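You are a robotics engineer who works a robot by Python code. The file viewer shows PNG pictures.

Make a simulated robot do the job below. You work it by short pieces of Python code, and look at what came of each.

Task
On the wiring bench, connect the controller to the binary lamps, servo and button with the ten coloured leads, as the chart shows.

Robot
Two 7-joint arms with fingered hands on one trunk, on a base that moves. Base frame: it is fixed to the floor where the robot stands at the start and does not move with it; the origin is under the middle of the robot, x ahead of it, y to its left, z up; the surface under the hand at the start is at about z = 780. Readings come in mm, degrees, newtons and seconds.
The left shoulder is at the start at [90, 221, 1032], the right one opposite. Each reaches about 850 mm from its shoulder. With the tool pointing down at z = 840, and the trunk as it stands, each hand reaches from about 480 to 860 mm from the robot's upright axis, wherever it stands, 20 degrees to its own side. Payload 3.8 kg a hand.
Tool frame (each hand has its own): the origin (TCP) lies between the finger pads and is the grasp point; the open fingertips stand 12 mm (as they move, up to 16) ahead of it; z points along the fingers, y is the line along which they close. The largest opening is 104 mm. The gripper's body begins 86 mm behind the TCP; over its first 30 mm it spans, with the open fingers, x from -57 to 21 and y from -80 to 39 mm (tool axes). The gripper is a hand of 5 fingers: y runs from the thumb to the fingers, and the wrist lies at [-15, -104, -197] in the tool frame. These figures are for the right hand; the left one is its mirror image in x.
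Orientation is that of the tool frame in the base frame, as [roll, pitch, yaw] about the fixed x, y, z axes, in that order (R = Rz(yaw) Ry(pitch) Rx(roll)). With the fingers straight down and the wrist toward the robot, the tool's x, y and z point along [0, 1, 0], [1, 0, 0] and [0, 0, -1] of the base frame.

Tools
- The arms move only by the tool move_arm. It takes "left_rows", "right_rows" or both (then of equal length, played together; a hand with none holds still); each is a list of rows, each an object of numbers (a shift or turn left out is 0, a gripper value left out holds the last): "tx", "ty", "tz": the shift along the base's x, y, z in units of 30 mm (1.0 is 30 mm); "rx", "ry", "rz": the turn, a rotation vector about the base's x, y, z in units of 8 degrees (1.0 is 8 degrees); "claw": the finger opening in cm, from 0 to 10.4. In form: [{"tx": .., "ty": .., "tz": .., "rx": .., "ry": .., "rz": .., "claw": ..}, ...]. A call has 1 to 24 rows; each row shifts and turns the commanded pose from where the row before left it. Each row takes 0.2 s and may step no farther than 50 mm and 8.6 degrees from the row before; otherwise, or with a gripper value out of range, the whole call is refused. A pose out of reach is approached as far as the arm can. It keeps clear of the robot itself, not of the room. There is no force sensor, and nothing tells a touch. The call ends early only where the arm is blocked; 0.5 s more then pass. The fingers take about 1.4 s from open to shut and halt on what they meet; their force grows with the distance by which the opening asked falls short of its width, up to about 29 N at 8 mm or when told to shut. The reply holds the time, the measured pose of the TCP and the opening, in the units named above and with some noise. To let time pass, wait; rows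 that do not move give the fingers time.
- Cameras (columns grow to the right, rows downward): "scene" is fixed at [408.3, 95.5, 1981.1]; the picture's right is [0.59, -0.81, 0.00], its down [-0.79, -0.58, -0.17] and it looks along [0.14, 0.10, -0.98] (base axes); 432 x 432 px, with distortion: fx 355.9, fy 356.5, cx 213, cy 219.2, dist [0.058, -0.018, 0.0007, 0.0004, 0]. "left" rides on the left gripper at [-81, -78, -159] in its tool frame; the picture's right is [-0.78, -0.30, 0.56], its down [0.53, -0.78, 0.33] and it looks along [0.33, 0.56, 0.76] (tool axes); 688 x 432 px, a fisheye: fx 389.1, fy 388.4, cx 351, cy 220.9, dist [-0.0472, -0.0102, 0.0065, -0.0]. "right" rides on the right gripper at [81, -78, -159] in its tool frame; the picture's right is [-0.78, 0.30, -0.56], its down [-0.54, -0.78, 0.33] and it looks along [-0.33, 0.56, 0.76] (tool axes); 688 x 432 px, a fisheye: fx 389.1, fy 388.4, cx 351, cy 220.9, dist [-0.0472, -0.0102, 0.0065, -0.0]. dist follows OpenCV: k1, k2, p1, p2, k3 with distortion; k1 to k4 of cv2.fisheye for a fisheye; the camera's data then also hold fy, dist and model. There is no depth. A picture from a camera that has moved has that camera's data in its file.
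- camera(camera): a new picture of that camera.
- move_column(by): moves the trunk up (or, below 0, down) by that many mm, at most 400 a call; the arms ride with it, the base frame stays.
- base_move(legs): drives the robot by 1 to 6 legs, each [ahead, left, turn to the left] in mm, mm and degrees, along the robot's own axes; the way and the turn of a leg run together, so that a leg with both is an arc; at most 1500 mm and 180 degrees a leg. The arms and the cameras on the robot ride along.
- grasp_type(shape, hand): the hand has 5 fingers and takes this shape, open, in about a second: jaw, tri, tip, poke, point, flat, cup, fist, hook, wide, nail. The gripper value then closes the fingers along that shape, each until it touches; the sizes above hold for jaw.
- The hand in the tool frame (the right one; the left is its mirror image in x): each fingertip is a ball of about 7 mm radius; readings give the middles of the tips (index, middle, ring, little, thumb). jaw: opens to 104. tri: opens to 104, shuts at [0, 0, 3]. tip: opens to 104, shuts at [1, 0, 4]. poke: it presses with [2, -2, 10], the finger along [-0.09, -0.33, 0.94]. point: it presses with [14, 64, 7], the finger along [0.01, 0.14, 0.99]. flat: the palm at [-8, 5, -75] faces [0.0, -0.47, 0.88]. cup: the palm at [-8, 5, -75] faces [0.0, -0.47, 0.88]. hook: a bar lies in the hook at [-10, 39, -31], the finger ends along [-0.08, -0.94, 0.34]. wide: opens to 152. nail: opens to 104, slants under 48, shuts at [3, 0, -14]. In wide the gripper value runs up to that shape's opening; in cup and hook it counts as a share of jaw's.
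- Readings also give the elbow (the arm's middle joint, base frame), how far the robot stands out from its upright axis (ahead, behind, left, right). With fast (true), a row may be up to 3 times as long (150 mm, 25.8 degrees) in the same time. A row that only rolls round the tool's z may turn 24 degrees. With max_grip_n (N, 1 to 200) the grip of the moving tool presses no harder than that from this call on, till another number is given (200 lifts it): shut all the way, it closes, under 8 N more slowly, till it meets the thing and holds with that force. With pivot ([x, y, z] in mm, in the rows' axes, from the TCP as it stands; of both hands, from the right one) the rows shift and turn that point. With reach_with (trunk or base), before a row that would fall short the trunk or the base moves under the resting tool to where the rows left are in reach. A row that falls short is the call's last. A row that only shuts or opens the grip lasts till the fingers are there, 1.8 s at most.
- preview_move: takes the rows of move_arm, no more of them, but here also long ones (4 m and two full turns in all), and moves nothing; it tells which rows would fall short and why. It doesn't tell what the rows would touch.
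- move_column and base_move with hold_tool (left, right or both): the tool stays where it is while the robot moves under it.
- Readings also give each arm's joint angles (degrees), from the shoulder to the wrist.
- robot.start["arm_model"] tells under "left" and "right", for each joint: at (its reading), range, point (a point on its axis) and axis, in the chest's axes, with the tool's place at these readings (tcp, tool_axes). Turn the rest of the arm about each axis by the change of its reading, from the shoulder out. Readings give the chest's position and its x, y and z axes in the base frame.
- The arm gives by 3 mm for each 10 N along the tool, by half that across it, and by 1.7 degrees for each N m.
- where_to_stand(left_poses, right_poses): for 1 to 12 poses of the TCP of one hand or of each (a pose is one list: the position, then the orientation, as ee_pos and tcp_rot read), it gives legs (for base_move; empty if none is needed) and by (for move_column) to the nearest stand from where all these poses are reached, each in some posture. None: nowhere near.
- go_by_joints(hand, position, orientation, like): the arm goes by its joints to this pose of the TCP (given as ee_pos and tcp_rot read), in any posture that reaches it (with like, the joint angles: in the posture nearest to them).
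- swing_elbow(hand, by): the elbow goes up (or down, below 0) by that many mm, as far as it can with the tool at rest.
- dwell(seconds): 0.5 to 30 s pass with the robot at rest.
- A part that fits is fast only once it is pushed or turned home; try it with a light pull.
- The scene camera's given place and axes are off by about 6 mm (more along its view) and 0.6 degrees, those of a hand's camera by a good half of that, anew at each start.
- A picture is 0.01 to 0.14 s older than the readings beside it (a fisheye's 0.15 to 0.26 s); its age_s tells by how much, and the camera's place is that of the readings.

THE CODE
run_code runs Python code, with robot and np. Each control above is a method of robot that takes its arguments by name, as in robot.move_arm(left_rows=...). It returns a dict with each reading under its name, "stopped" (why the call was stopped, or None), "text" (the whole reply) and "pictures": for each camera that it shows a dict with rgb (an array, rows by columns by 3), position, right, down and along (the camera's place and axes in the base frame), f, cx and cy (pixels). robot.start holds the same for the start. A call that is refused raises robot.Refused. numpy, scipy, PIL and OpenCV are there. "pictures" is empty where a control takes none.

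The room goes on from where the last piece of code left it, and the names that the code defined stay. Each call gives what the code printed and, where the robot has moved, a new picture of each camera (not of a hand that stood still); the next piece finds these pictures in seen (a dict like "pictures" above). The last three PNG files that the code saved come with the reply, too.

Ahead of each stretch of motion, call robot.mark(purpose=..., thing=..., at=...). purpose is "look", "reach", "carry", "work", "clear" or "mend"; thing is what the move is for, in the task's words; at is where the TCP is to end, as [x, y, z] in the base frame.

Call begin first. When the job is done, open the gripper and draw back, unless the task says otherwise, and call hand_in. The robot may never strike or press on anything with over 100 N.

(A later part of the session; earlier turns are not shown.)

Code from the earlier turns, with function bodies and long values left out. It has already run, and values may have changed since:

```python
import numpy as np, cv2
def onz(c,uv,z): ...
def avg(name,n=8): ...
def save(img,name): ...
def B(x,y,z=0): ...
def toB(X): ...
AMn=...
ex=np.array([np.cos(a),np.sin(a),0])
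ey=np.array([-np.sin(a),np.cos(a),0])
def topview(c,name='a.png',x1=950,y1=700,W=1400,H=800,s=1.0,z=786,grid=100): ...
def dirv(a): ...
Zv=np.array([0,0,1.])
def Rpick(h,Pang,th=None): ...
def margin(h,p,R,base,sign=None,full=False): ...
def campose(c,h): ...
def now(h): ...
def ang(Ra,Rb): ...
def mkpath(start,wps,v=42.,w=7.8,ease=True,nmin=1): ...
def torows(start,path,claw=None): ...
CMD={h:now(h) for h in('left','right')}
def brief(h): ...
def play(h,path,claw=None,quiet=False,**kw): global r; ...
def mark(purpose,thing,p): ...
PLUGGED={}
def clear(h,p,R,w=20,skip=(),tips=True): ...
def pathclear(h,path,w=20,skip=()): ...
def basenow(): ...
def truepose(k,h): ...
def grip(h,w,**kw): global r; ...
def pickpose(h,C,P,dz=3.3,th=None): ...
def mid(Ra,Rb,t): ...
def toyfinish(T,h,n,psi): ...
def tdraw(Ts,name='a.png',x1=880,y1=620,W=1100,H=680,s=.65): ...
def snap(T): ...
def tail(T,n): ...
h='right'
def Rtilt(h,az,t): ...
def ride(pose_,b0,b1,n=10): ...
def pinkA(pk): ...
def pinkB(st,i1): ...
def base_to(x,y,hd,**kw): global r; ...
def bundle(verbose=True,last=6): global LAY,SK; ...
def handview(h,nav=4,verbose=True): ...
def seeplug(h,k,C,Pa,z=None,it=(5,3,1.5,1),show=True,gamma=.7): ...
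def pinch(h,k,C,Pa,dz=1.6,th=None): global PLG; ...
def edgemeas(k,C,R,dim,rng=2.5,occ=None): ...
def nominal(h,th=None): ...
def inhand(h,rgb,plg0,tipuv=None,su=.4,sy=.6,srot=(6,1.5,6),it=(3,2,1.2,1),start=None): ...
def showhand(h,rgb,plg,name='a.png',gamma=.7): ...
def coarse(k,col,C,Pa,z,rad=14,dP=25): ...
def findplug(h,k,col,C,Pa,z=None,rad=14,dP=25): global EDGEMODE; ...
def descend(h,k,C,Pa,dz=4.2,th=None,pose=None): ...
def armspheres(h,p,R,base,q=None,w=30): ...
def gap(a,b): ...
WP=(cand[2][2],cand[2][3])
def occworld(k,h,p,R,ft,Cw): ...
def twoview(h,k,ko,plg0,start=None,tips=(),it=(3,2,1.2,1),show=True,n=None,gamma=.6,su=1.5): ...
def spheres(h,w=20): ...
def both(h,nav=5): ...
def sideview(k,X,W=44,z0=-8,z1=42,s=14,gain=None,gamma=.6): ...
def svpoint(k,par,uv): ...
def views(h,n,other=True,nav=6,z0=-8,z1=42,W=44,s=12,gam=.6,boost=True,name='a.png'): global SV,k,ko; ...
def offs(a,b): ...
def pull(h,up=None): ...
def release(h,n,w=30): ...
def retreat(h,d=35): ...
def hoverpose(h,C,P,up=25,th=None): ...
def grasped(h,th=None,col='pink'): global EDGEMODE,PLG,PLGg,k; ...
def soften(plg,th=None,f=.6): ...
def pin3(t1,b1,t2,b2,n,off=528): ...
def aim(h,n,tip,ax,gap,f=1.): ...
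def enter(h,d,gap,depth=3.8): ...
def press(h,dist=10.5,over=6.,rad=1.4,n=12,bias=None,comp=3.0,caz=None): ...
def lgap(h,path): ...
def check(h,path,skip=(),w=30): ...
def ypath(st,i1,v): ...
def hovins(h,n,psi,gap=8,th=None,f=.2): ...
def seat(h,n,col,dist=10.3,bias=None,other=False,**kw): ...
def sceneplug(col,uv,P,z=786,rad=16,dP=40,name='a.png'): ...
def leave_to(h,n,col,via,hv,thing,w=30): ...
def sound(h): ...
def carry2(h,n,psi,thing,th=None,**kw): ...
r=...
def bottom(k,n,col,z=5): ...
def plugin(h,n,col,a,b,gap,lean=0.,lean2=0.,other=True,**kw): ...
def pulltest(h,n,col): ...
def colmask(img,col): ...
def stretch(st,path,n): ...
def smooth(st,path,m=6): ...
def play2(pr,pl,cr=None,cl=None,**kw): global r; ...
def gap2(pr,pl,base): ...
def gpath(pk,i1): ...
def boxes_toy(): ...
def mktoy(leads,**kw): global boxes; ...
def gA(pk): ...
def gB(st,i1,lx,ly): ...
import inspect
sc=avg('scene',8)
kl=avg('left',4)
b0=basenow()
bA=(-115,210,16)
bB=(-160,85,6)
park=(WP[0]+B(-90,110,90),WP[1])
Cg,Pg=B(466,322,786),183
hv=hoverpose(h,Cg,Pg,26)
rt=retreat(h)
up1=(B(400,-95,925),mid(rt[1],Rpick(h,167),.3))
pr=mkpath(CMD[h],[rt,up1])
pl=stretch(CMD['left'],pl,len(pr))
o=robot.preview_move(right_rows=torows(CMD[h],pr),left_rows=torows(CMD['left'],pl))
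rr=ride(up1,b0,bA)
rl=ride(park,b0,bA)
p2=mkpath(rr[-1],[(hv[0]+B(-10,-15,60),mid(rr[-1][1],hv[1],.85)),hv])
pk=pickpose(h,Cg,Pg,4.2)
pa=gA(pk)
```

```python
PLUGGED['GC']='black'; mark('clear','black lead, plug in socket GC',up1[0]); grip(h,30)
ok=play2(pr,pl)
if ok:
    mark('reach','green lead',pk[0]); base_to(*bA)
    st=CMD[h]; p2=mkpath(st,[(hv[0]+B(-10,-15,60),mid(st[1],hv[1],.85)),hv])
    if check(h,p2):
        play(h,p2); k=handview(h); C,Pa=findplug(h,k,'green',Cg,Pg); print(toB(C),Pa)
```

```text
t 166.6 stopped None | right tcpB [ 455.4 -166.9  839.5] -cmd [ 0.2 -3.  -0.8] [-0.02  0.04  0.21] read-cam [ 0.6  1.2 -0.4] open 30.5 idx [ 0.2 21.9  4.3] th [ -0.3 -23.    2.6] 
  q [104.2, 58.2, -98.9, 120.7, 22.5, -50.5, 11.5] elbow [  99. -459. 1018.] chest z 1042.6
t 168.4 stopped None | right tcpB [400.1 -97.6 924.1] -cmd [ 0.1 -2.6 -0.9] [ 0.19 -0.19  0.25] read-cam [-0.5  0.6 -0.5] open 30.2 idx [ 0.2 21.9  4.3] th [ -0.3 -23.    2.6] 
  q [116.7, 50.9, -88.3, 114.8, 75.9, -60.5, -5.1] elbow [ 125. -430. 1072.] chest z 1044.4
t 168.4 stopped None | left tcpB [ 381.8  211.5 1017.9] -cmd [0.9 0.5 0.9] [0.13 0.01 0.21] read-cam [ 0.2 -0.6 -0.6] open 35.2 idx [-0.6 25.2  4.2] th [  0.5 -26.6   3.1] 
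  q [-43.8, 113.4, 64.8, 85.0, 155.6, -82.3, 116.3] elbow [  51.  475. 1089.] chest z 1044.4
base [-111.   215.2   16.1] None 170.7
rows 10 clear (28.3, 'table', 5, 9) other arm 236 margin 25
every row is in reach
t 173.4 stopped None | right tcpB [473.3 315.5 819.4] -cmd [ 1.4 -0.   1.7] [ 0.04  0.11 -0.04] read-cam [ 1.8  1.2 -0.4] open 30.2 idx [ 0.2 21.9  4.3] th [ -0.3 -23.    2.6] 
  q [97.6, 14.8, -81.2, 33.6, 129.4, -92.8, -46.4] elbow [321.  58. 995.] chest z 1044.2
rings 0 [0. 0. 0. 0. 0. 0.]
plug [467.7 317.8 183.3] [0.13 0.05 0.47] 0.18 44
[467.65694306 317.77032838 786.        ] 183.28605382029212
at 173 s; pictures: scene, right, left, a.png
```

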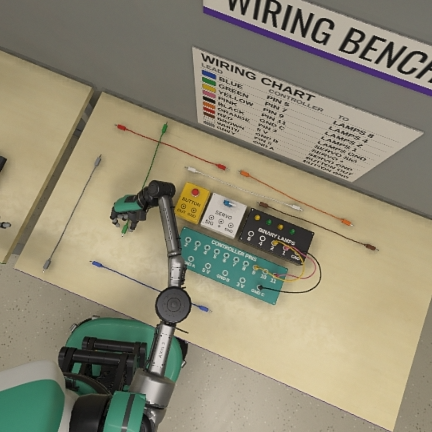

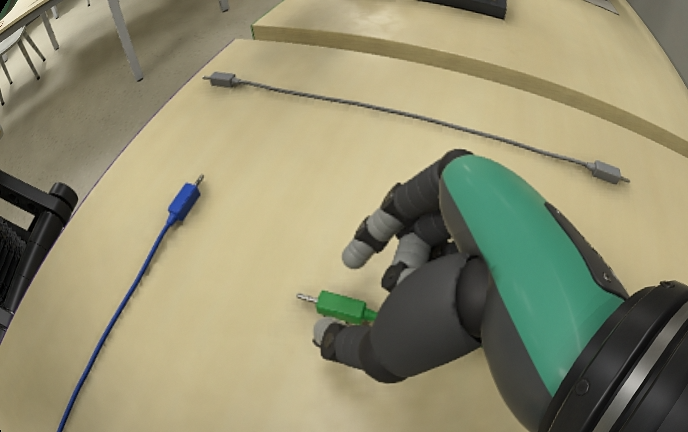

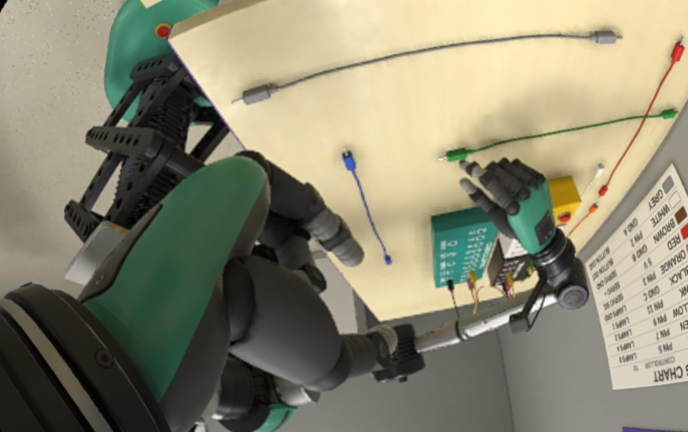

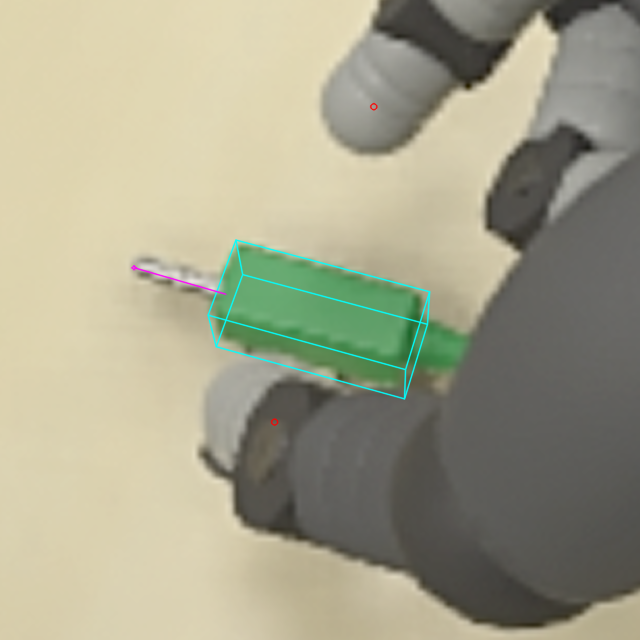

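```python
Ps=[]
for i in range(12):
    o=robot.camera(camera='right'); Ps.append(toB(campose(o['pictures']['right'],h)[0]-CMD[h][0]))
print(np.round(Ps,1)); print(np.mean(Ps,0),np.std(Ps,0))
print(toB(truepose(k,h)[0]-CMD[h][0]))
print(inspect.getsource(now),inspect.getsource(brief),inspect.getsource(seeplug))
```

```text
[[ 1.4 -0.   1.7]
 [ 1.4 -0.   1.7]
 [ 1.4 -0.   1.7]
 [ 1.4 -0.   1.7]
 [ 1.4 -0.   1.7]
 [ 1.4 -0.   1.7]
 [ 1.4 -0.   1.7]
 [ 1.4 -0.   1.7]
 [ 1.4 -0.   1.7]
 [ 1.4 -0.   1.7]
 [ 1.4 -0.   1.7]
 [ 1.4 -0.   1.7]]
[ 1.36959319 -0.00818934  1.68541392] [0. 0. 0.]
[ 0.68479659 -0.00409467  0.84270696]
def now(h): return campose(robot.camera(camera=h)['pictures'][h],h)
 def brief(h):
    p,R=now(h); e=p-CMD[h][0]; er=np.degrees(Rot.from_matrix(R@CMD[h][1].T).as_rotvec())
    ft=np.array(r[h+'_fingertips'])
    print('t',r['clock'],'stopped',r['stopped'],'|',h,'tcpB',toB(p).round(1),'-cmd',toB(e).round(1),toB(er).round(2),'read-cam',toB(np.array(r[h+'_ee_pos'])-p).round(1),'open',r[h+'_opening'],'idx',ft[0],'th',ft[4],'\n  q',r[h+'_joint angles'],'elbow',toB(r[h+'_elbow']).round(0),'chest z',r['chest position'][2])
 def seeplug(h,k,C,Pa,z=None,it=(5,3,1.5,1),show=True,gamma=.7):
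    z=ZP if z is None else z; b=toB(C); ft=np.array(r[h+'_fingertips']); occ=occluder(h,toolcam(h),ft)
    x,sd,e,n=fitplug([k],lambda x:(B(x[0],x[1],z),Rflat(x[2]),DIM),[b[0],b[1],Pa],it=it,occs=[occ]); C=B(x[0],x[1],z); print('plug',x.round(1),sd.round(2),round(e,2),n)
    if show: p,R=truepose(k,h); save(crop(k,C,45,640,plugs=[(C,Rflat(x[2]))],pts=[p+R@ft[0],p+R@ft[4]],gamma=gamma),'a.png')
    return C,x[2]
at 173 s; pictures: none, as the robot has not moved
```

```python
descend(h,k,C,Pa); grip(h,0,max_grip_n=20); grasped(h,None,'green'); sound(h)
```

```text
t 174.9 stopped None | right tcpB [471.4 319.6 792.7] -cmd [-1.1  1.   1.7] [-0.08  0.07  0.18] read-cam [1.6 0.1 0.5] open 30.3 idx [ 0.2 21.9  4.3] th [  0.4 -21.7   2.5] 
  q [95.5, 11.7, -81.0, 28.6, 128.0, -92.8, -50.0] elbow [320.  75. 983.] chest z 1044.2
t 176.7 stopped None | right tcpB [473.3 320.5 792.2] -cmd [0.7 1.9 1.2] [0.05 0.14 0.02] read-cam [1.4 0.4 0.7] open 5.8 idx [ 0.8 10.9  4.5] th [  1.3 -11.3   2.7] 
  q [95.5, 11.3, -80.9, 27.7, 128.0, -93.0, -50.3] elbow [317.  75. 982.] chest z 1044.3
rings 0 [0. 0. 0. 0. 0. 0.]
inhand [-1.  -0.8 -0.  -8.5  0.   2.9] res 0.2 28
plug [468.3 319.6 785.9] tips z 788.5 790.2
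sound True [-0.5 22.2  1.8]
at 177 s; pictures: scene, right, a.png
```

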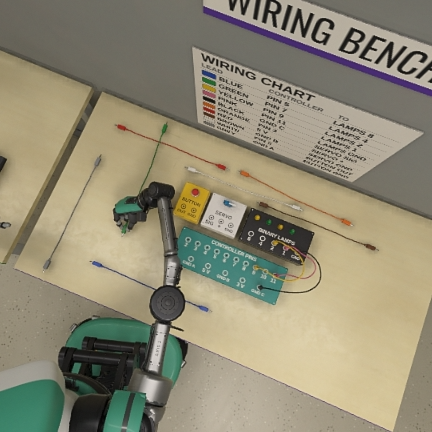

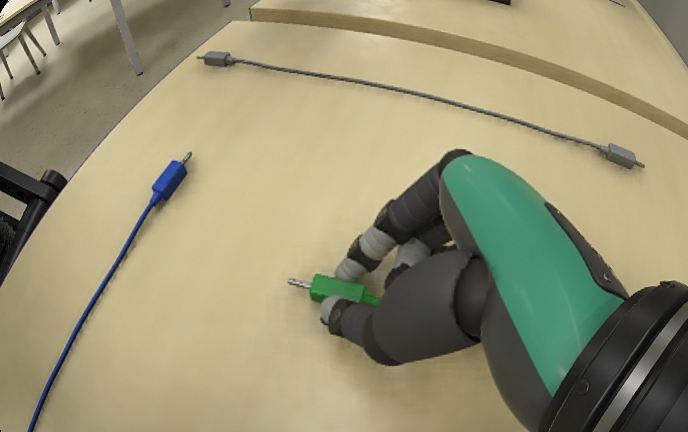

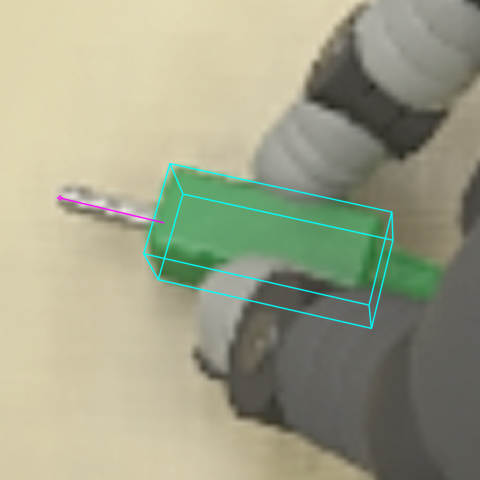

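```python
bA_=basenow(); pk=CMD[h]; pa=gA(pk); i1=hovins(h,'L4',124)
rr=ride(pa[-1],bA_,bB,n=11); rl=ride(CMD['left'],bA_,bB)
WP2=(WP[0]+B(10,45,0),WP[1])
res=[]
for lx,ly in[(275,-130),(275,-95)]:
    T=mktoy({'green':(468,319,183),'red':(792,481,90),'blue':(326,358,90)},EI=1.1e-4,k0=1.1); T.wait(.3); T.grab('greenA',h,*pk); T.run(pa); T.wait(.6); tr=[tail(T,'greenB')[0]]
    for x in rr: T.run([x]); tr.append(tail(T,'greenB')[0])
    T.wait(.5); pb=gB(rr[-1],i1,lx,ly)
    for x in pb: T.run([x]); tr.append(tail(T,'greenB')[0])
    print(np.array(tr).astype(int).tolist()); toyfinish(T,h,'L4',124); print(tail(T,'greenB'),tail(T,'redA'),tail(T,'redB')); res.append(snap(T))
tdraw(res)
pb=gB(rr[-1],i1,275,-130); pl=[rl[-1]]*8+stretch(rl[-1],mkpath(rl[-1],[WP2]),10)
print(len(pb),gap2(pb,pl,bB),[int(margin(h,p,R,bB,-1)) for p,R in pb],[int(margin('left',p,R,bB,-1)) for p,R in pl[8:]],int(margin('left',*WP,bB,-1)))
```

```text
[[533, 279, 828], [471, 285, 819], [417, 261, 822], [423, 214, 822], [473, 171, 824], [504, 155, 827], [480, 150, 822], [436, 145, 821], [423, 139, 823], [419, 124, 824], [415, 50, 819], [415, -32, 831], [424, -10, 830], [423, -11, 830], [421, -12, 829], [418, -16, 829], [398, -40, 817], [338, -107, 816], [279, -186, 820], [258, -220, 824], [280, -198, 814], [310, -162, 812], [315, -165, 806], [292, -202, 800], [266, -230, 795], [263, -231, 794], [263, -231, 794], [263, -232, 794], [263, -239, 795], [270, -246, 794], [285, -241, 787], [285, -240, 787], [284, -231, 786], [284, -231, 786], [284, -230, 787], [284, -218, 786], [289, -211, 787], [295, -198, 786]]
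(array([ 296., -197.,  786.]), np.float64(187.0), np.float64(-0.0)) (array([792., 480., 786.]), np.float64(84.0), np.float64(0.0)) (array([792., 100., 786.]), np.float64(274.0), np.float64(0.0))
[[533, 279, 828], [471, 285, 819], [417, 261, 822], [423, 214, 822], [473, 171, 824], [504, 155, 827], [480, 150, 822], [436, 145, 821], [423, 139, 823], [419, 124, 824], [415, 50, 819], [415, -32, 831], [424, -10, 830], [423, -11, 830], [422, -11, 829], [419, -14, 829], [405, -29, 820], [347, -78, 816], [280, -147, 817], [252, -183, 823], [273, -171, 815], [310, -138, 812], [320, -130, 807], [298, -157, 799], [268, -185, 794], [265, -186, 794], [265, -186, 794], [265, -188, 795], [265, -196, 795], [274, -203, 792], [286, -196, 786], [286, -195, 786], [286, -194, 787], [284, -186, 787], [285, -184, 786], [285, -183, 787], [283, -170, 786], [284, -169, 787], [287, -157, 786]]
(array([ 289., -156.,  786.]), np.float64(184.0), np.float64(-0.0)) (array([792., 480., 786.]), np.float64(84.0), np.float64(0.0)) (array([792., 100., 786.]), np.float64(274.0), np.float64(0.0))
26 [269, 280, 298, 322, 322, 322, 322, 322, 322, 322, 322, 322, 322, 322, 322, 311, 270, 231, 196, 166, 148, 141, 136, 128, 123, 125] [22, 19, 20, 17, 14, 18, 21, 23, 24, 24, 24, 23, 21, 19, 16, 13, 11, 11, 14, 17, 22, 29, 36, 43, 48, 50] [25, 27, 29, 30, 31, 34, 34, 34, 36, 36] 39
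at 177 s; pictures: a.png
```

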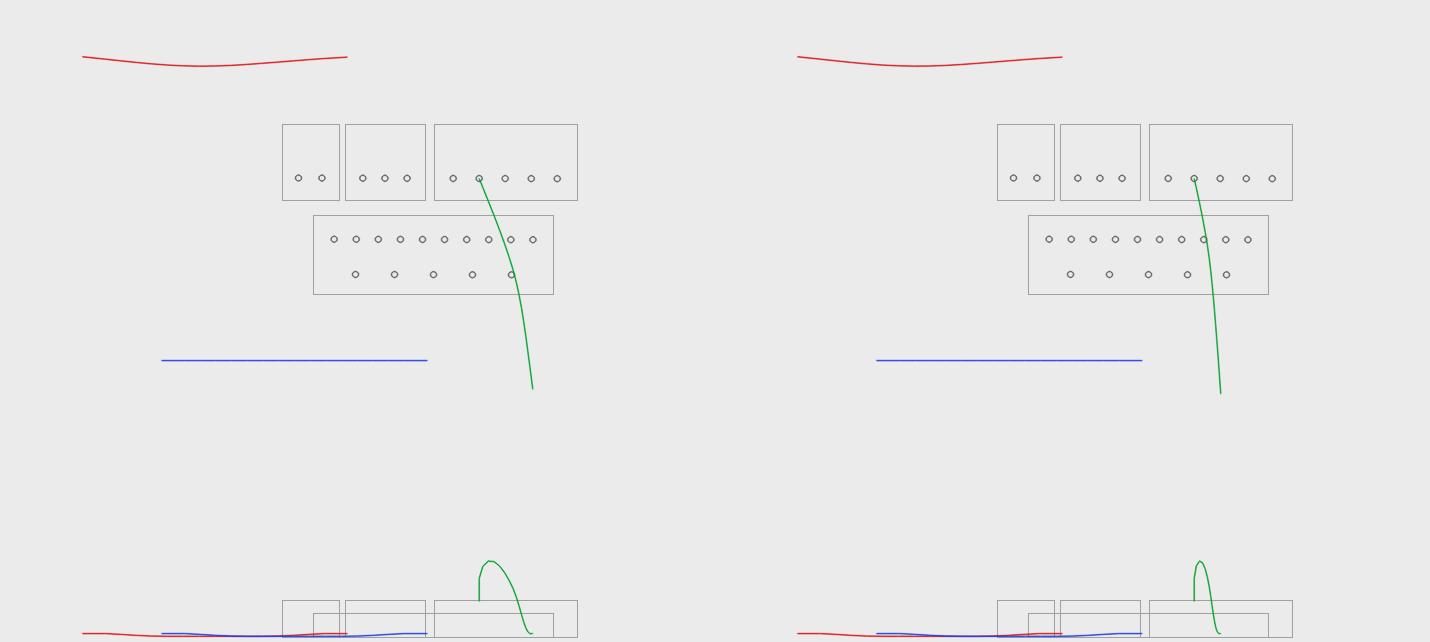

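```python
def gA2(pk,xe,ze,m=4):
    a=mkpath(pk,[(pk[0]+B(8,0,50),pk[1]),(B(505,322,1020),Rtilt(h,160,.3)),(B(490,320,1130),Rtilt(h,135,.5)),(B(xe,305,ze),Rtilt(h,115,.55))],v=42,ease=False)
    return [(pk[0]+Zv*12,pk[1])]+a[:6]+smooth(a[5],a[6:],m)
def trial(xe,ze,m,lx,ly,verbose=True):
    pa=gA2(pk,xe,ze,m); rr=ride(pa[-1],bA_,bB,n=11); pb=gB(rr[-1],i1,lx,ly)
    T=mktoy({'green':(468,319,183),'blue':(326,358,90)},EI=1.1e-4,k0=1.1); T.wait(.3); T.grab('greenA',h,*pk); tr=[]
    for x in pa+[pa[-1]]*3+rr+[rr[-1]]*3+pb: T.run([x]); tr.append(tail(T,'greenB')[0])
    if verbose: print(np.array(tr[8::2]).astype(int).tolist())
    toyfinish(T,h,'L4',124); print((xe,ze,m,lx,ly),len(pa),len(pb),tail(T,'greenB'),'margin',min(int(margin(h,p,R,bA_,-1)) for p,R in pa),min(int(margin(h,p,R,bB,-1)) for p,R in pb)); return snap(T)
res=[trial(385,1150,5,275,-60),trial(370,1150,6,275,-60),trial(385,1160,6,280,-50),trial(370,1150,6,285,-45)]
tdraw(res)
```

```text
[[761, 296, 792], [701, 297, 795], [551, 280, 795], [393, 249, 820], [467, 236, 828], [408, 263, 821], [375, 232, 824], [455, 232, 827], [389, 206, 821], [365, 89, 827], [402, 73, 824], [347, 35, 822], [349, -13, 828], [383, 56, 823], [348, 5, 821], [321, -69, 820], [302, -82, 813], [276, -151, 816], [286, -123, 799], [292, -108, 795], [293, -116, 794], [299, -123, 790], [311, -119, 786], [311, -118, 786], [313, -107, 786], [317, -96, 786]]
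(385, 1150, 5, 275, -60) 18 25 (array([317., -95., 786.]), np.float64(152.0), np.float64(-0.0)) margin 16 12
[[760, 296, 793], [710, 297, 794], [589, 281, 796], [397, 259, 816], [439, 234, 823], [427, 259, 824], [341, 244, 826], [432, 228, 827], [404, 242, 822], [342, 133, 825], [391, 81, 826], [351, 71, 821], [322, -13, 829], [367, 37, 823], [347, 47, 821], [321, -49, 824], [315, -56, 815], [282, -129, 814], [278, -151, 809], [295, -95, 794], [296, -100, 795], [298, -110, 792], [312, -111, 786], [314, -109, 786], [315, -106, 788], [317, -97, 786], [321, -87, 786]]
(370, 1150, 6, 275, -60) 19 25 (array([321., -87., 786.]), np.float64(146.0), np.float64(-0.0)) margin 16 12
[[765, 297, 792], [718, 297, 794], [604, 281, 796], [403, 262, 820], [452, 233, 831], [450, 259, 835], [351, 247, 836], [446, 225, 837], [425, 243, 833], [352, 134, 835], [407, 75, 836], [369, 72, 832], [333, -17, 839], [383, 32, 833], [363, 49, 831], [331, -52, 832], [323, -50, 818], [287, -115, 814], [282, -146, 810], [300, -85, 794], [302, -90, 795], [304, -100, 792], [317, -102, 786], [320, -99, 786], [321, -97, 787], [322, -88, 786], [327, -78, 786]]
(385, 1160, 6, 280, -50) 19 25 (array([327., -78., 786.]), np.float64(141.0), np.float64(-0.0)) margin 16 11
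[[760, 296, 793], [710, 297, 794], [589, 281, 796], [397, 259, 816], [439, 234, 823], [427, 259, 824], [341, 244, 826], [432, 228, 827], [404, 242, 822], [342, 133, 825], [391, 81, 826], [351, 71, 821], [322, -13, 829], [367, 37, 823], [347, 47, 821], [323, -46, 824], [322, -45, 815], [293, -114, 814], [288, -137, 809], [304, -80, 794], [305, -85, 795], [307, -95, 791], [321, -97, 786], [323, -94, 786], [324, -92, 788], [325, -83, 786], [330, -74, 786]]
(370, 1150, 6, 285, -45) 19 25 (array([330., -74., 786.]), np.float64(139.0), np.float64(-0.0)) margin 16 11
at 177 s; pictures: a.png
```

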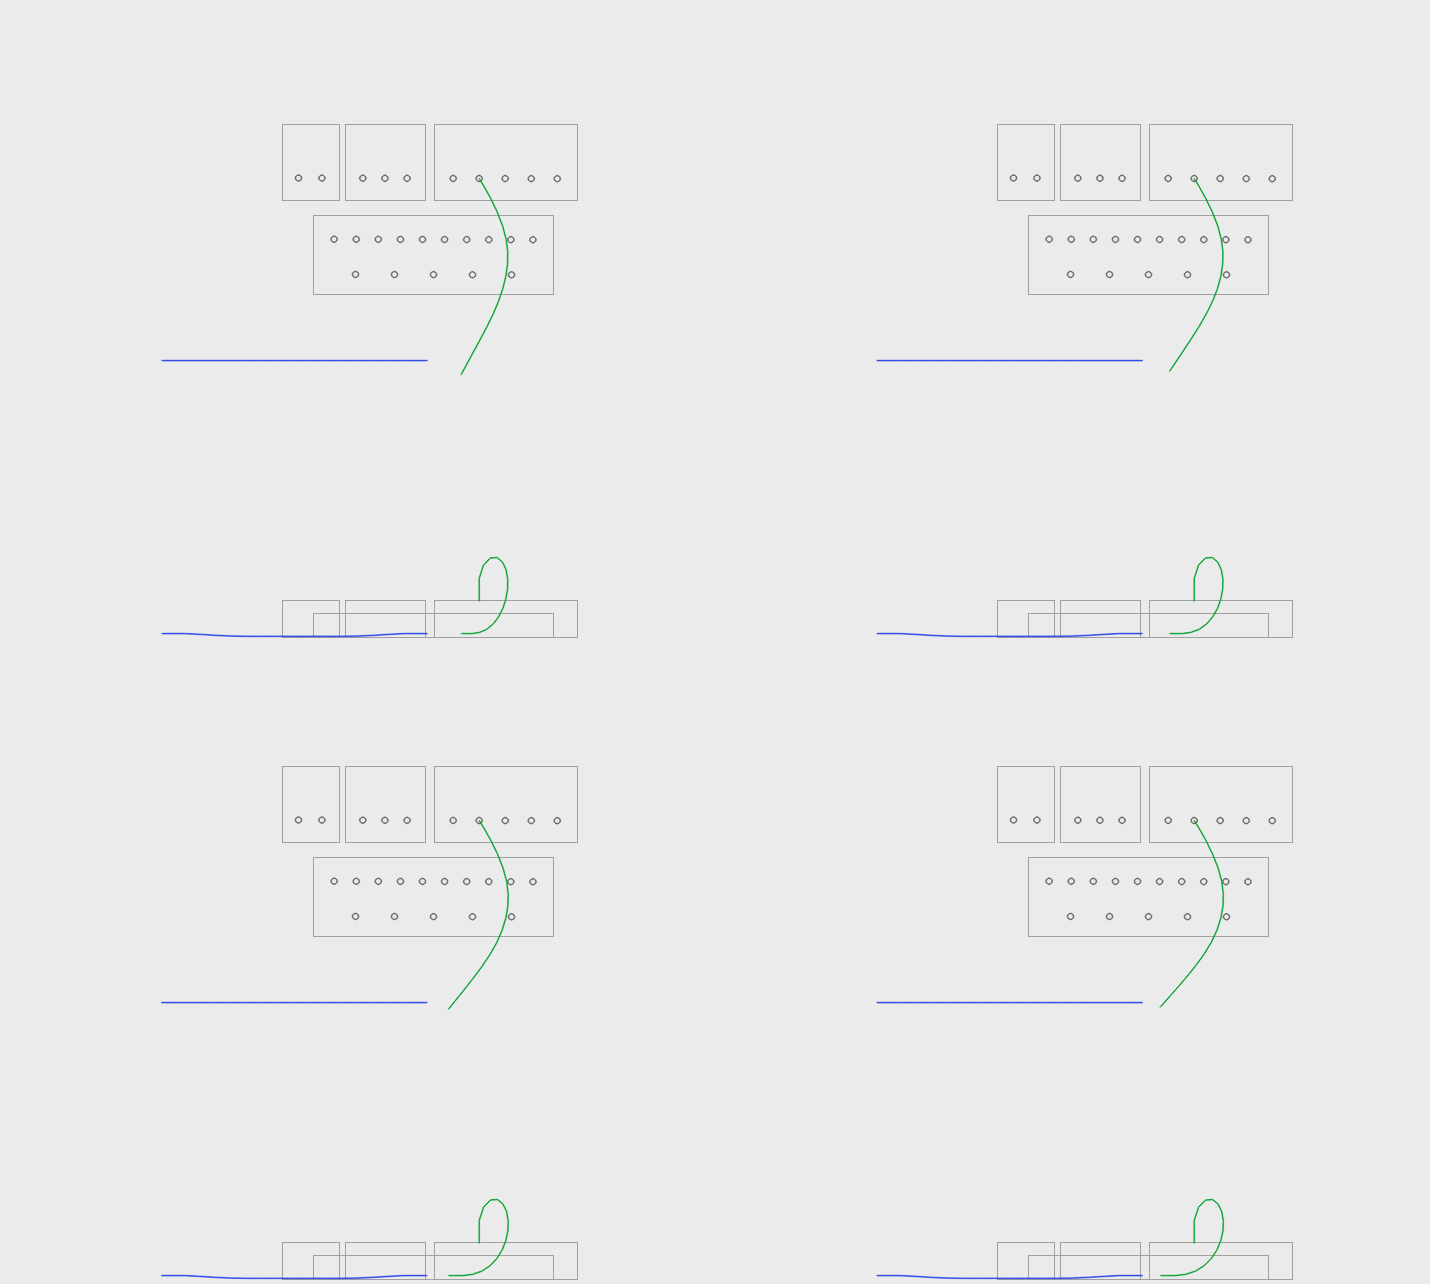

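```python
pa=gA2(pk,375,1150,5)
if check(h,pa[2:],w=12):
    mark('carry','green lead, plug to LAMPS 4',i1[0])
    if play(h,pa,quiet=True):
        base_to(*bB)
        pb=gB(CMD[h],i1,270,-78); pl=[CMD['left']]*8+stretch(CMD['left'],mkpath(CMD['left'],[WP2]),11)
        if play2(pb,pl): views(h,'L4')
```

```text
rows 16 clear (83.4, 'table', 5, 0) other arm 247 margin 16
every row is in reach
base [-164.4   82.1    5.3] None 182.9
!! clock: 188.4
left_ee_pos: [413.4, 276.5, 935.3]
left_tcp_rot: [-88.8, -13.8, -159.7]
left_opening: 35.2
left_shape: tip
left_fingertips: [[-0.6, 25.2, 4.2], [8.7, -4.4, -46.6], [25.0, -6.9, -54.8], [36.9, -7.2, -61.7], [0.5, -26.6, 3.1]]
left_joint angles: [-65.6, 146.8, 76.2, 64.2, 155.3, -70.5, 113.9]
left_elbow: [24.1, 491.6, 1063.2]
left hand out of reach, approached as far as the arm can: row 5 (row 5: joint 1, 2 at its end (1 is at the shoulder); short by 15.0 mm and 0.0 degrees)
right_ee_pos: [398.4, 69.5, 957.4]
right_tcp_rot: [177.7, 40.0, 126.9]
right_opening: 6.4
right_shape: tip
right_fingertips: [[2.3, 9.9, 3.9], [-7.6, -1.9, -58.6], [-25.1, -4.8, -65.8], [-37.1, -4.9, -70.1], [0.9, -10.1, 3.2]]
right_joint angles: [138.9, 42.5, -108.8, 121.5, 58.9, -89.1, 46.7]
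right_elbow: [235.0, -236.3, 1150.3]
left joints allow a turn about the tool's z of: [60.0, 0.0]
right joints allow a turn about the tool's z of: [130.0, -170.0]
trunk travel left (down, up): [-126.0, 330.0]
robot x, y, heading: [-179.9, 37.8, 20.0]
stands out: [695.0, 322.0, 429.0, 463.0]
chest position: [-130.1, 53.1, 1043.4]
chest axes: [[0.9001, 0.3325, -0.2815], [-0.3465, 0.9381, -0.0001], [0.264, 0.0976, 0.9596]]
at 189 s; pictures: scene, right, left
```

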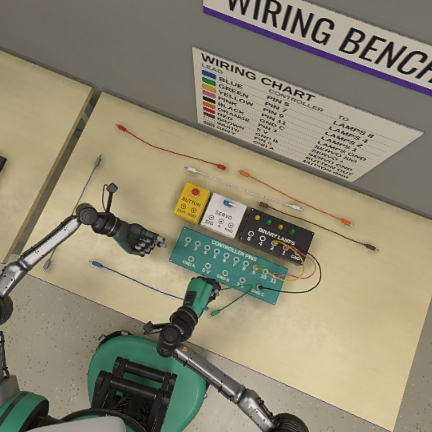

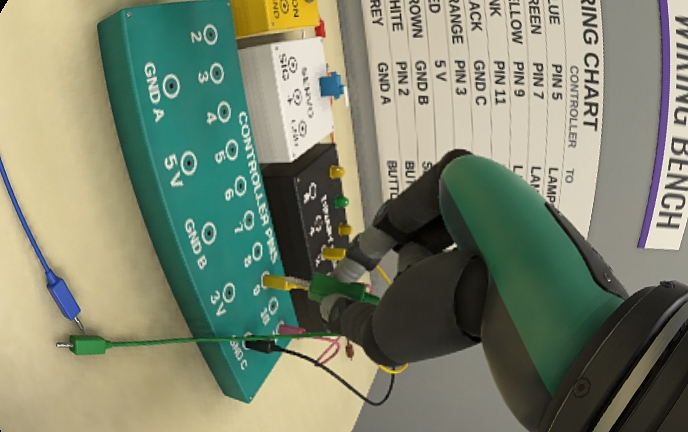

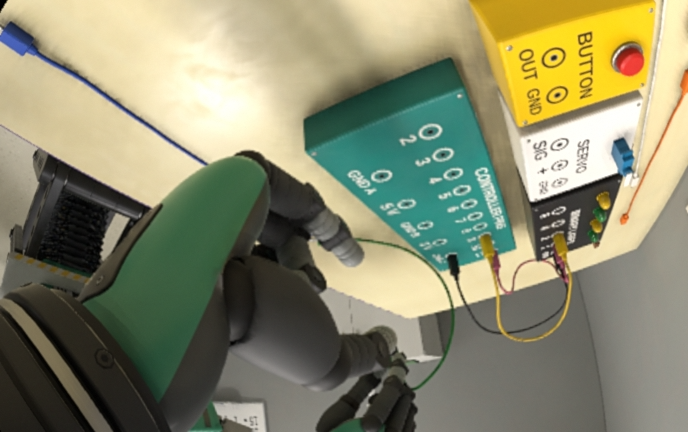

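```python
for hh in CMD: print(hh,toB(CMD[hh][0]).round(1))
k=handview(h); C,Pa=findplug(h,k,'green',onz(k,np.array([90.,345]),786),150,rad=10,dP=40); print(toB(C),Pa)
Cb,Pb=findplug(h,k,'blue',onz(k,np.array([64.,298]),786),270,rad=10,dP=25); print(toB(Cb),Pb)
print([toB(p).round().tolist() for p,R in pb[15:]])
topview(avg('scene',6),'b.png',x1=750,y1=300,W=700,H=550,s=1.6)
print(AMn['left']['rng'])
```

```text
left [469.7 162.6 935.6]
right [401.5 -36.1 955.3]
rings 18 [ 0.49 -1.23 -0.99 -0.01  0.04 -0.02]
plug [328.1 -64.6 140.2] [0.11 0.11 0.44] 0.14 57
[328.12721969 -64.64942167 786.        ] 140.21661069365695
plug [330.8 -25.5 272.3] [0.04 0.14 0.38] 0.11 66
[330.77585601 -25.48688885 786.        ] 272.33362898762584
[[340.0, -57.0, 998.0], [369.0, -46.0, 977.0], [400.0, -37.0, 957.0], [433.0, -33.0, 939.0], [465.0, -41.0, 921.0], [497.0, -56.0, 907.0], [528.0, -74.0, 895.0], [560.0, -91.0, 884.0], [594.0, -106.0, 876.0], [604.0, -111.0, 875.0]]
[[ -66.  170.]
 [ -23.  147.]
 [-147.  147.]
 [   2.  144.]
 [-164.  164.]
 [-115.  115.]
 [-172.  172.]]
at 189 s; pictures: a.png, b.png
```

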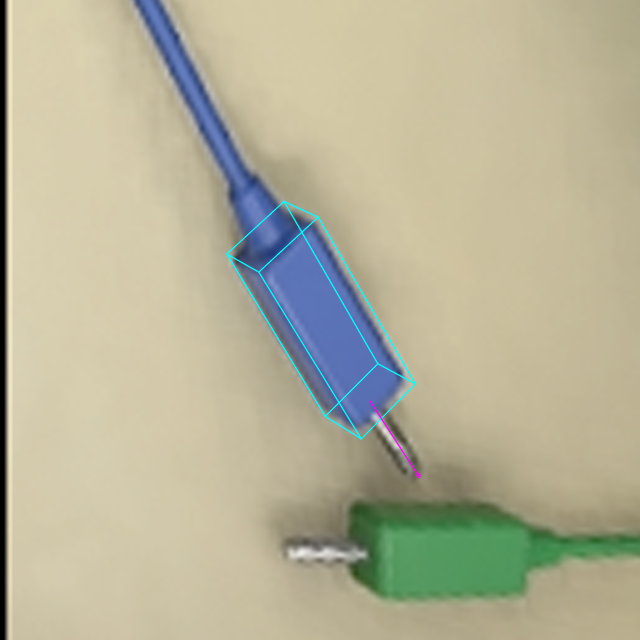

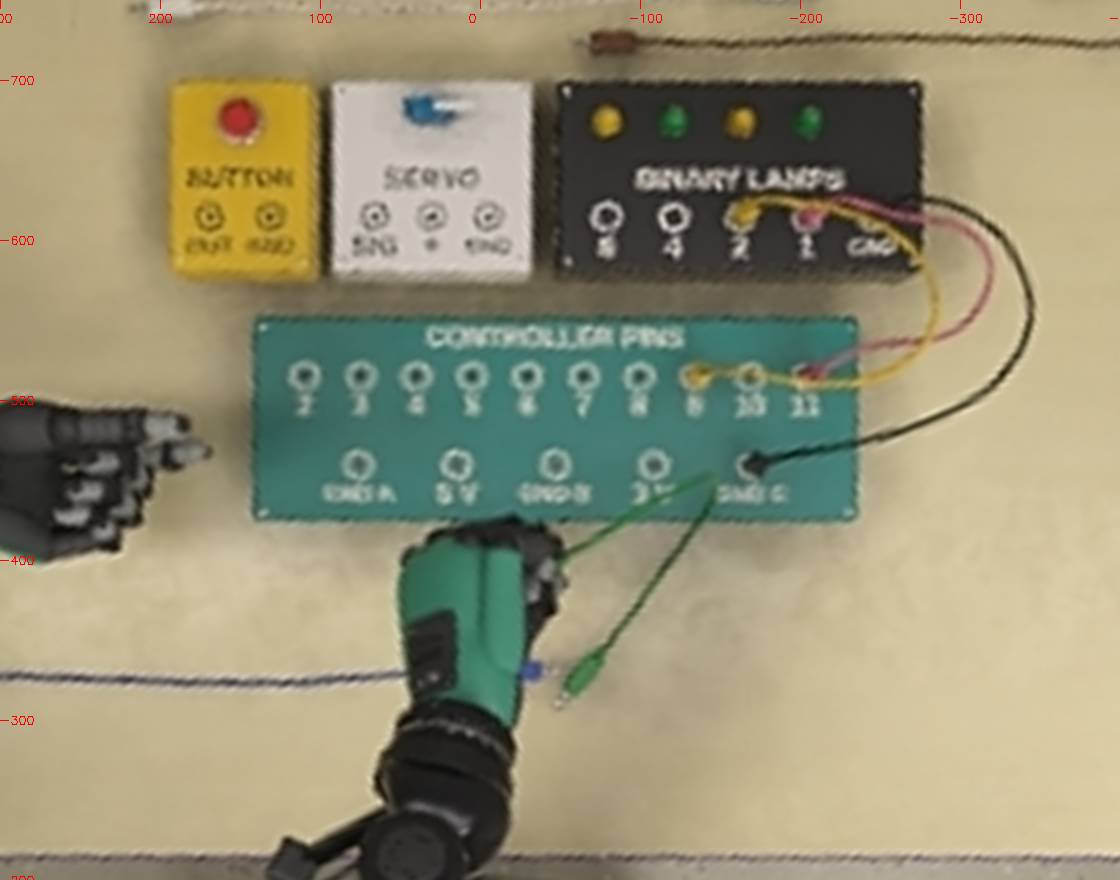

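```python
pt,Rt=truepose(k,h); print(toB(pt-CMD[h][0]).round(1),ang(Rt,CMD[h][1]))
CMD[h]=(pt-B(-1.3,-1.2,1.8),Rt)
EDGEMODE='chroma'; PLGg=inhand(h,k['rgb'],nominal(h),srot=(6,6,6),start=None)
i1=hovins(h,'L4',124,f=.5)
path=mkpath(CMD[h],[(i1[0]+B(-110,55,30),mid(CMD[h][1],i1[1],.8)),(i1[0]+B(-45,20,10),i1[1]),i1],v=40)
if check(h,path,w=12):
    mark('carry','green lead, plug to LAMPS 4',i1[0]); play(h,path); views(h,'L4')
```

```text
[0.1 1.6 0.9] 0.052050989983374533
inhand [ 0.   0.  -0.  -3.8 -2.3  0.3] res 0.17 31
rows 8 clear (23.3, 'plugL2', 5, 7) other arm 118 margin 24
every row is in reach
t 191.0 stopped None | right tcpB [ 602.6 -113.5  878.1] -cmd [-2.  -3.3  2.7] [ 0.14 -0.18 -0.26] read-cam [1.7 0.5 0.4] open 6.4 idx [0.6 9.8 3.9] th [  1.6 -11.1   3. ] 
  q [126.1, 36.6, -122.3, 87.0, 38.2, -57.4, 28.8] elbow [ 202. -258. 1098.] chest z 1042.4
rings 7 [ 2.13  1.46 -1.26 -0.08  0.13  0.16]
rings 18 [-1.01 -0.31  1.18 -0.09 -0.09 -0.18]
right dirs [array([-0.55, -0.84]), array([-0.99, -0.13])] true-cmd [-2.2 -2.3  4.3]
at 191 s; pictures: scene, right, a.png
```

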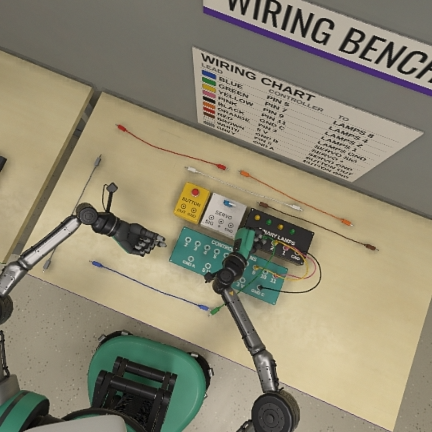

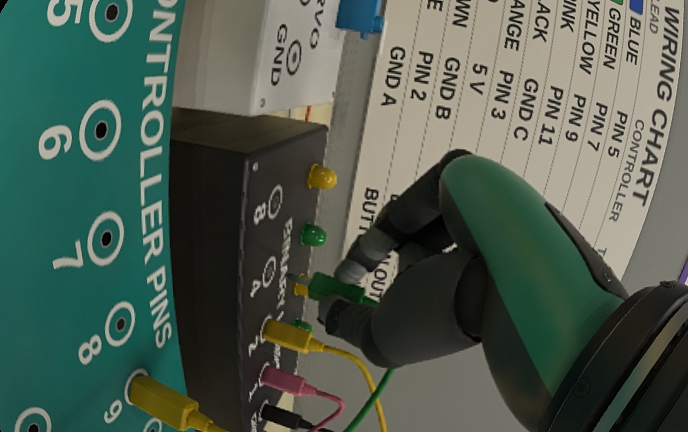

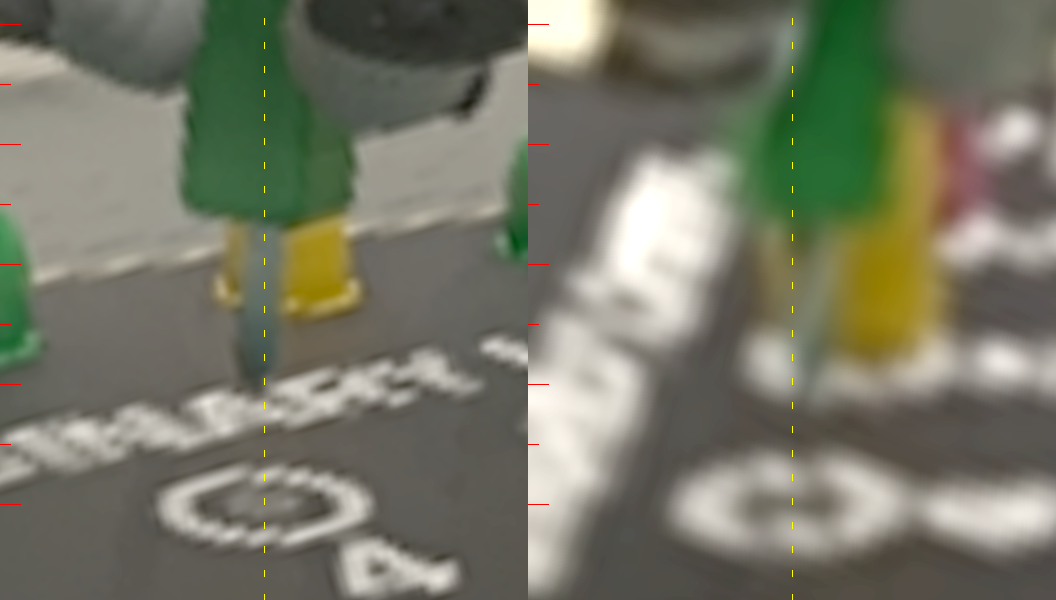

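```python
print(offs(-.8,1.3)@np.array([ex,ey]).T); ok=plugin(h,'L4','green',-.8,1.3,9.5,1.2,2.0); print('seated',ok)
```

```text
[-1.57755115  1.98065021]
t 192.6 stopped None | right tcpB [ 603.6 -115.5  863.7] -cmd [-2.6 -3.3  2. ] [ 0.23 -0.26 -0.27] read-cam [1.3 0.2 1. ] open 7.8 idx [0.6 9.8 3.9] th [  2.7 -12.1   2.7] 
  q [124.4, 36.5, -122.4, 86.4, 36.3, -56.8, 30.2] elbow [ 204. -261. 1094.] chest z 1042.4
rings 6 [ 2.24  1.77 -1.23 -0.05  0.22  0.17]
rings 18 [-1.12 -0.06  1.2  -0.08 -0.09 -0.18]
right dirs [array([-0.54, -0.84]), array([-0.99, -0.13])] true-cmd [-2.4 -2.5  4.4]
after entry, lower edge 11.4
t 195.5 stopped None | right tcpB [ 604.7 -115.   852.1] -cmd [-2.5 -0.1  8.3] [-0.01 -0.51 -0.02] read-cam [1.9 1.3 0.3] open 7.2 idx [0.6 9.8 3.9] th [  0.  -10.    2.3] 
  q [122.5, 35.8, -123.0, 85.4, 34.4, -56.0, 32.0] elbow [ 208. -256. 1086.] chest z 1043.6
rings 5 [ 4.51  0.83 -3.07  0.04  0.33  0.22]
right dirs [array([-0.54, -0.84])] true-cmd [-3.   1.4 10. ]
lower edge 0.4
seated False
at 196 s; pictures: scene, right, c.png, b.png
```

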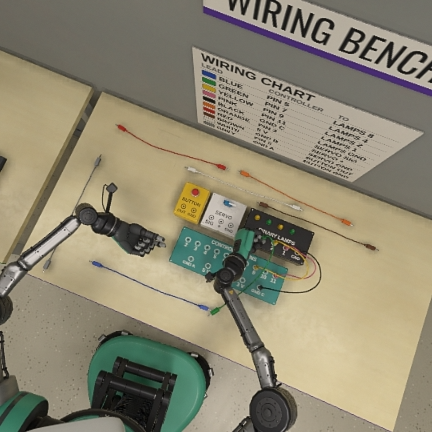

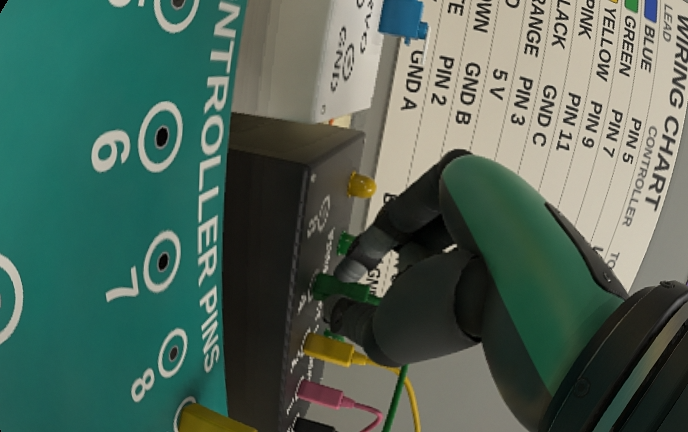

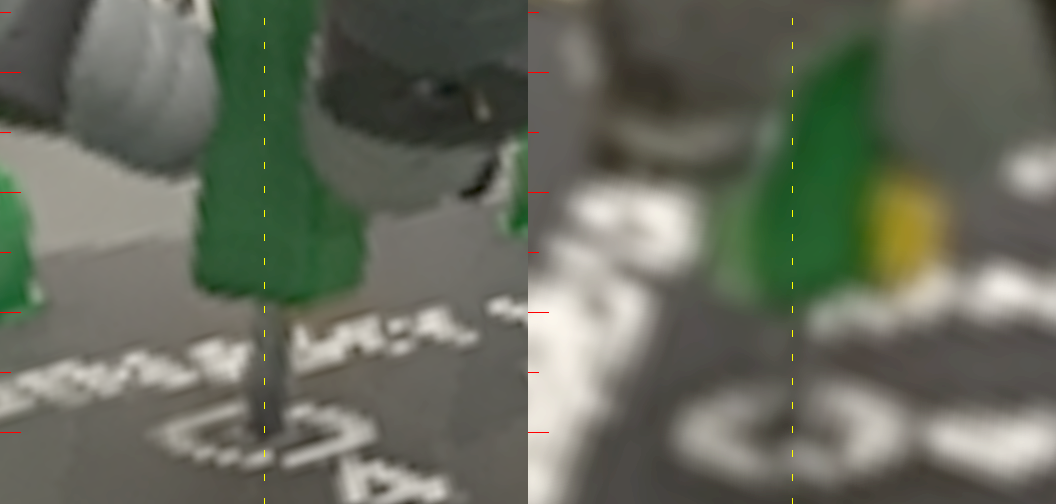

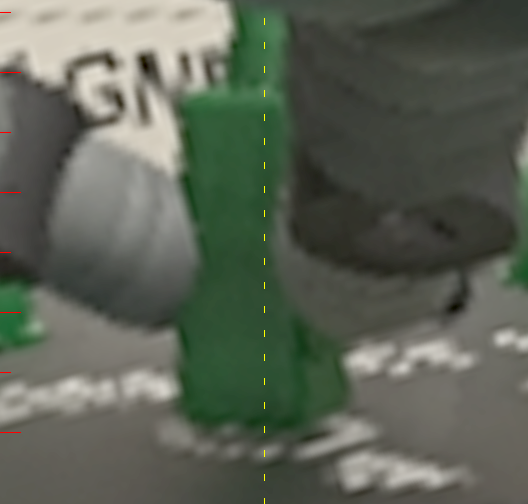

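```python
k=handview(h,8); ko=handview('left',10)
ims=[sideview(kk,SK[n],34,-6,40,10,gamma=.55)[0] for kk in(k,ko) for n in('L4','L2')]
save(np.hstack(ims),'a.png'); print(bottom(k,'L4','green'),bottom(k,'L2','yellow'),bottom(k,'L1','pink'))
```

```text
rings 5 [ 4.51  0.84 -3.07  0.04  0.33  0.21]
rings 17 [-1.44 -0.4   0.91 -0.06 -0.06 -0.12]
0.4 -0.4 -0.3
at 196 s; pictures: a.png
```

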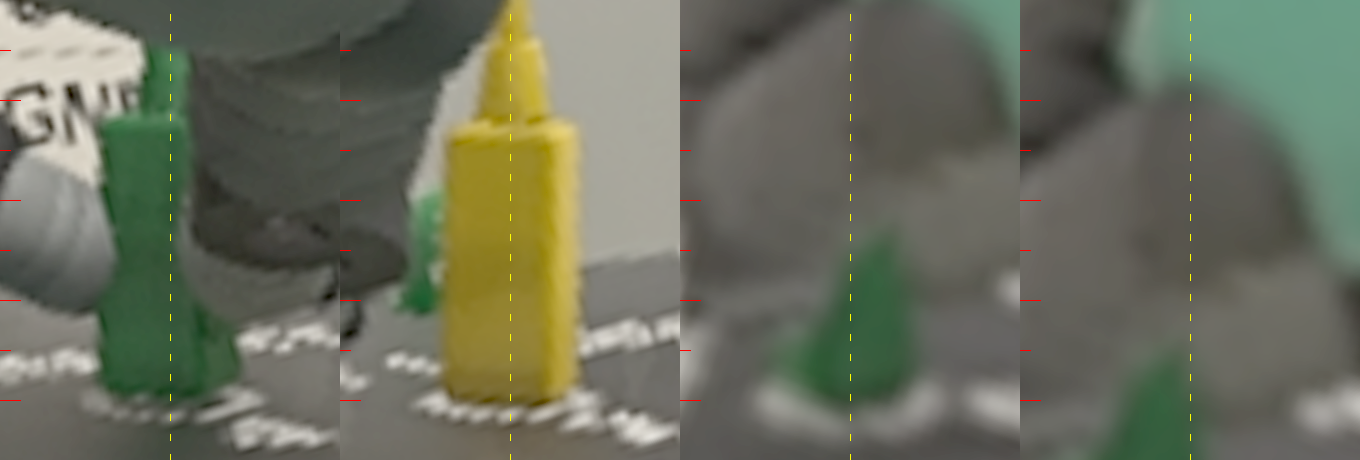

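```python
mark('work','green lead, plug into socket L4',CMD[h][0]-Zv*2)
press(h,dist=.9,over=1.3,rad=1.5,n=8,comp=.8); k=handview(h,8)
print(bottom(k,'L4','green'),bottom(k,'L2','yellow'),bottom(k,'L1','pink'),toB(truepose(k,h)[0]-CMD[h][0]).round(1))
save(np.hstack([sideview(k,SK[n],34,-6,40,10,gamma=.55)[0] for n in('L4','L2')]),'a.png')
```

```text
t 197.4 stopped None | right tcpB [ 603.  -114.3  851.9] -cmd [-4.   1.3 10.3] [ 0.25 -0.58  0.2 ] read-cam [1.7 0.4 0.9] open 7.1 idx [ 0.9 10.3  3.1] th [  0.5 -10.3   2.2] 
  q [122.4, 36.2, -122.9, 85.9, 33.9, -55.9, 32.3] elbow [ 205. -259. 1091.] chest z 1043.8
rings 5 [ 4.35  1.35 -3.08  0.01  0.46  0.12]
-0.5 -0.3 0.0 [-3.9  1.6 11.5]
at 197 s; pictures: scene, a.png
```

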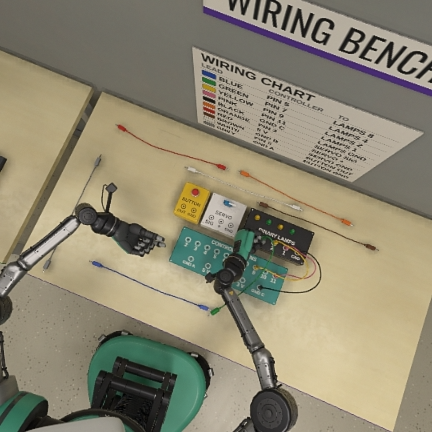

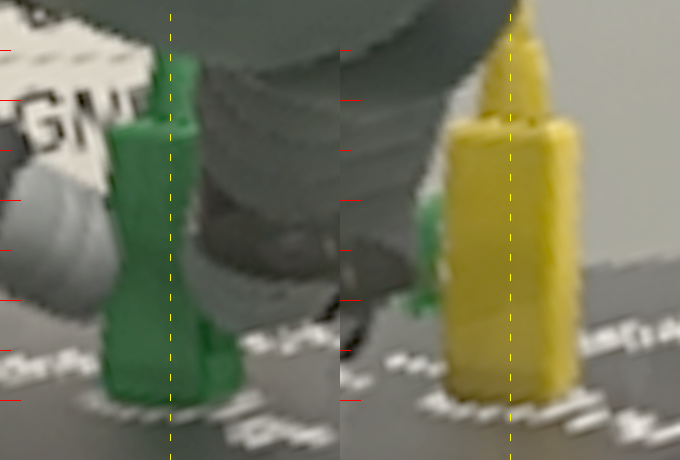

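```python
U0=4.4
def pull(h,up=None):
    e=truepose(k,h)[0]-CMD[h][0]; p,R=CMD[h]; d=dirv(75)*2.2 if h=='right' else np.zeros(3); up=e[2]-U0+4.8 if up is None else up
    play(h,[(p+d*.5+Zv*up*.5,R),(p+d+Zv*(up-1.5),R),(p+d+Zv*up,R)])
def plugin(h,n,col,a,b,gap,lean=0.,lean2=0.,other=True,**kw):
    "a,b: tip offsets in the two views; lean: how far the pinch stands right of the tip in the own view"
    global U0
    mark('work',f'{col} lead, plug into socket {n}',CMD[h][0]-Zv*(gap+14)); rt=SV[0][2]; bias=-offs(lean,lean2) if len(SV)>1 else -rt*lean
    U0=(truepose(SV[0][0],h)[0]-CMD[h][0])[2]
    enter(h,-offs(a,b) if len(SV)>1 else -rt*a,gap,4.2); views(h,n,other=other,z1=36,z0=-6,name='c.png'); e=bottom(k,n,col,17); print('after entry, lower edge',e)
    if not 7<e<11.8: return False
    kw.setdefault('over',7.)
    return seat(h,n,col,dist=e+.5,bias=bias,**kw)
print(pulltest(h,'L4','green'))
C,Pa=sceneplug('green',B(330,-68,786),140)
```

```text
t 198.2 stopped None | right tcpB [ 604.2 -115.6  853.8] -cmd [-3.4 -2.1  0.3] [ 0.12  0.13 -0.12] read-cam [-0.1  1.5  2.3] open 7.5 idx [1.2 9.6 4.2] th [  2.8 -10.1   1.5] 
  q [122.9, 36.2, -122.5, 85.8, 35.4, -56.2, 30.8] elbow [ 206. -259. 1090.] chest z 1044.8
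rings 5 [ 0.96  1.08 -1.81  0.06  0.08  0.11]
right dirs [array([-0.54, -0.84])] true-cmd [-3.3 -1.   1.7]
lower edge pressed / pulled -0.5 -0.5
True
scene plug [333. -61. 786.] 145.0
at 198 s; pictures: scene, b.png, a.png
```

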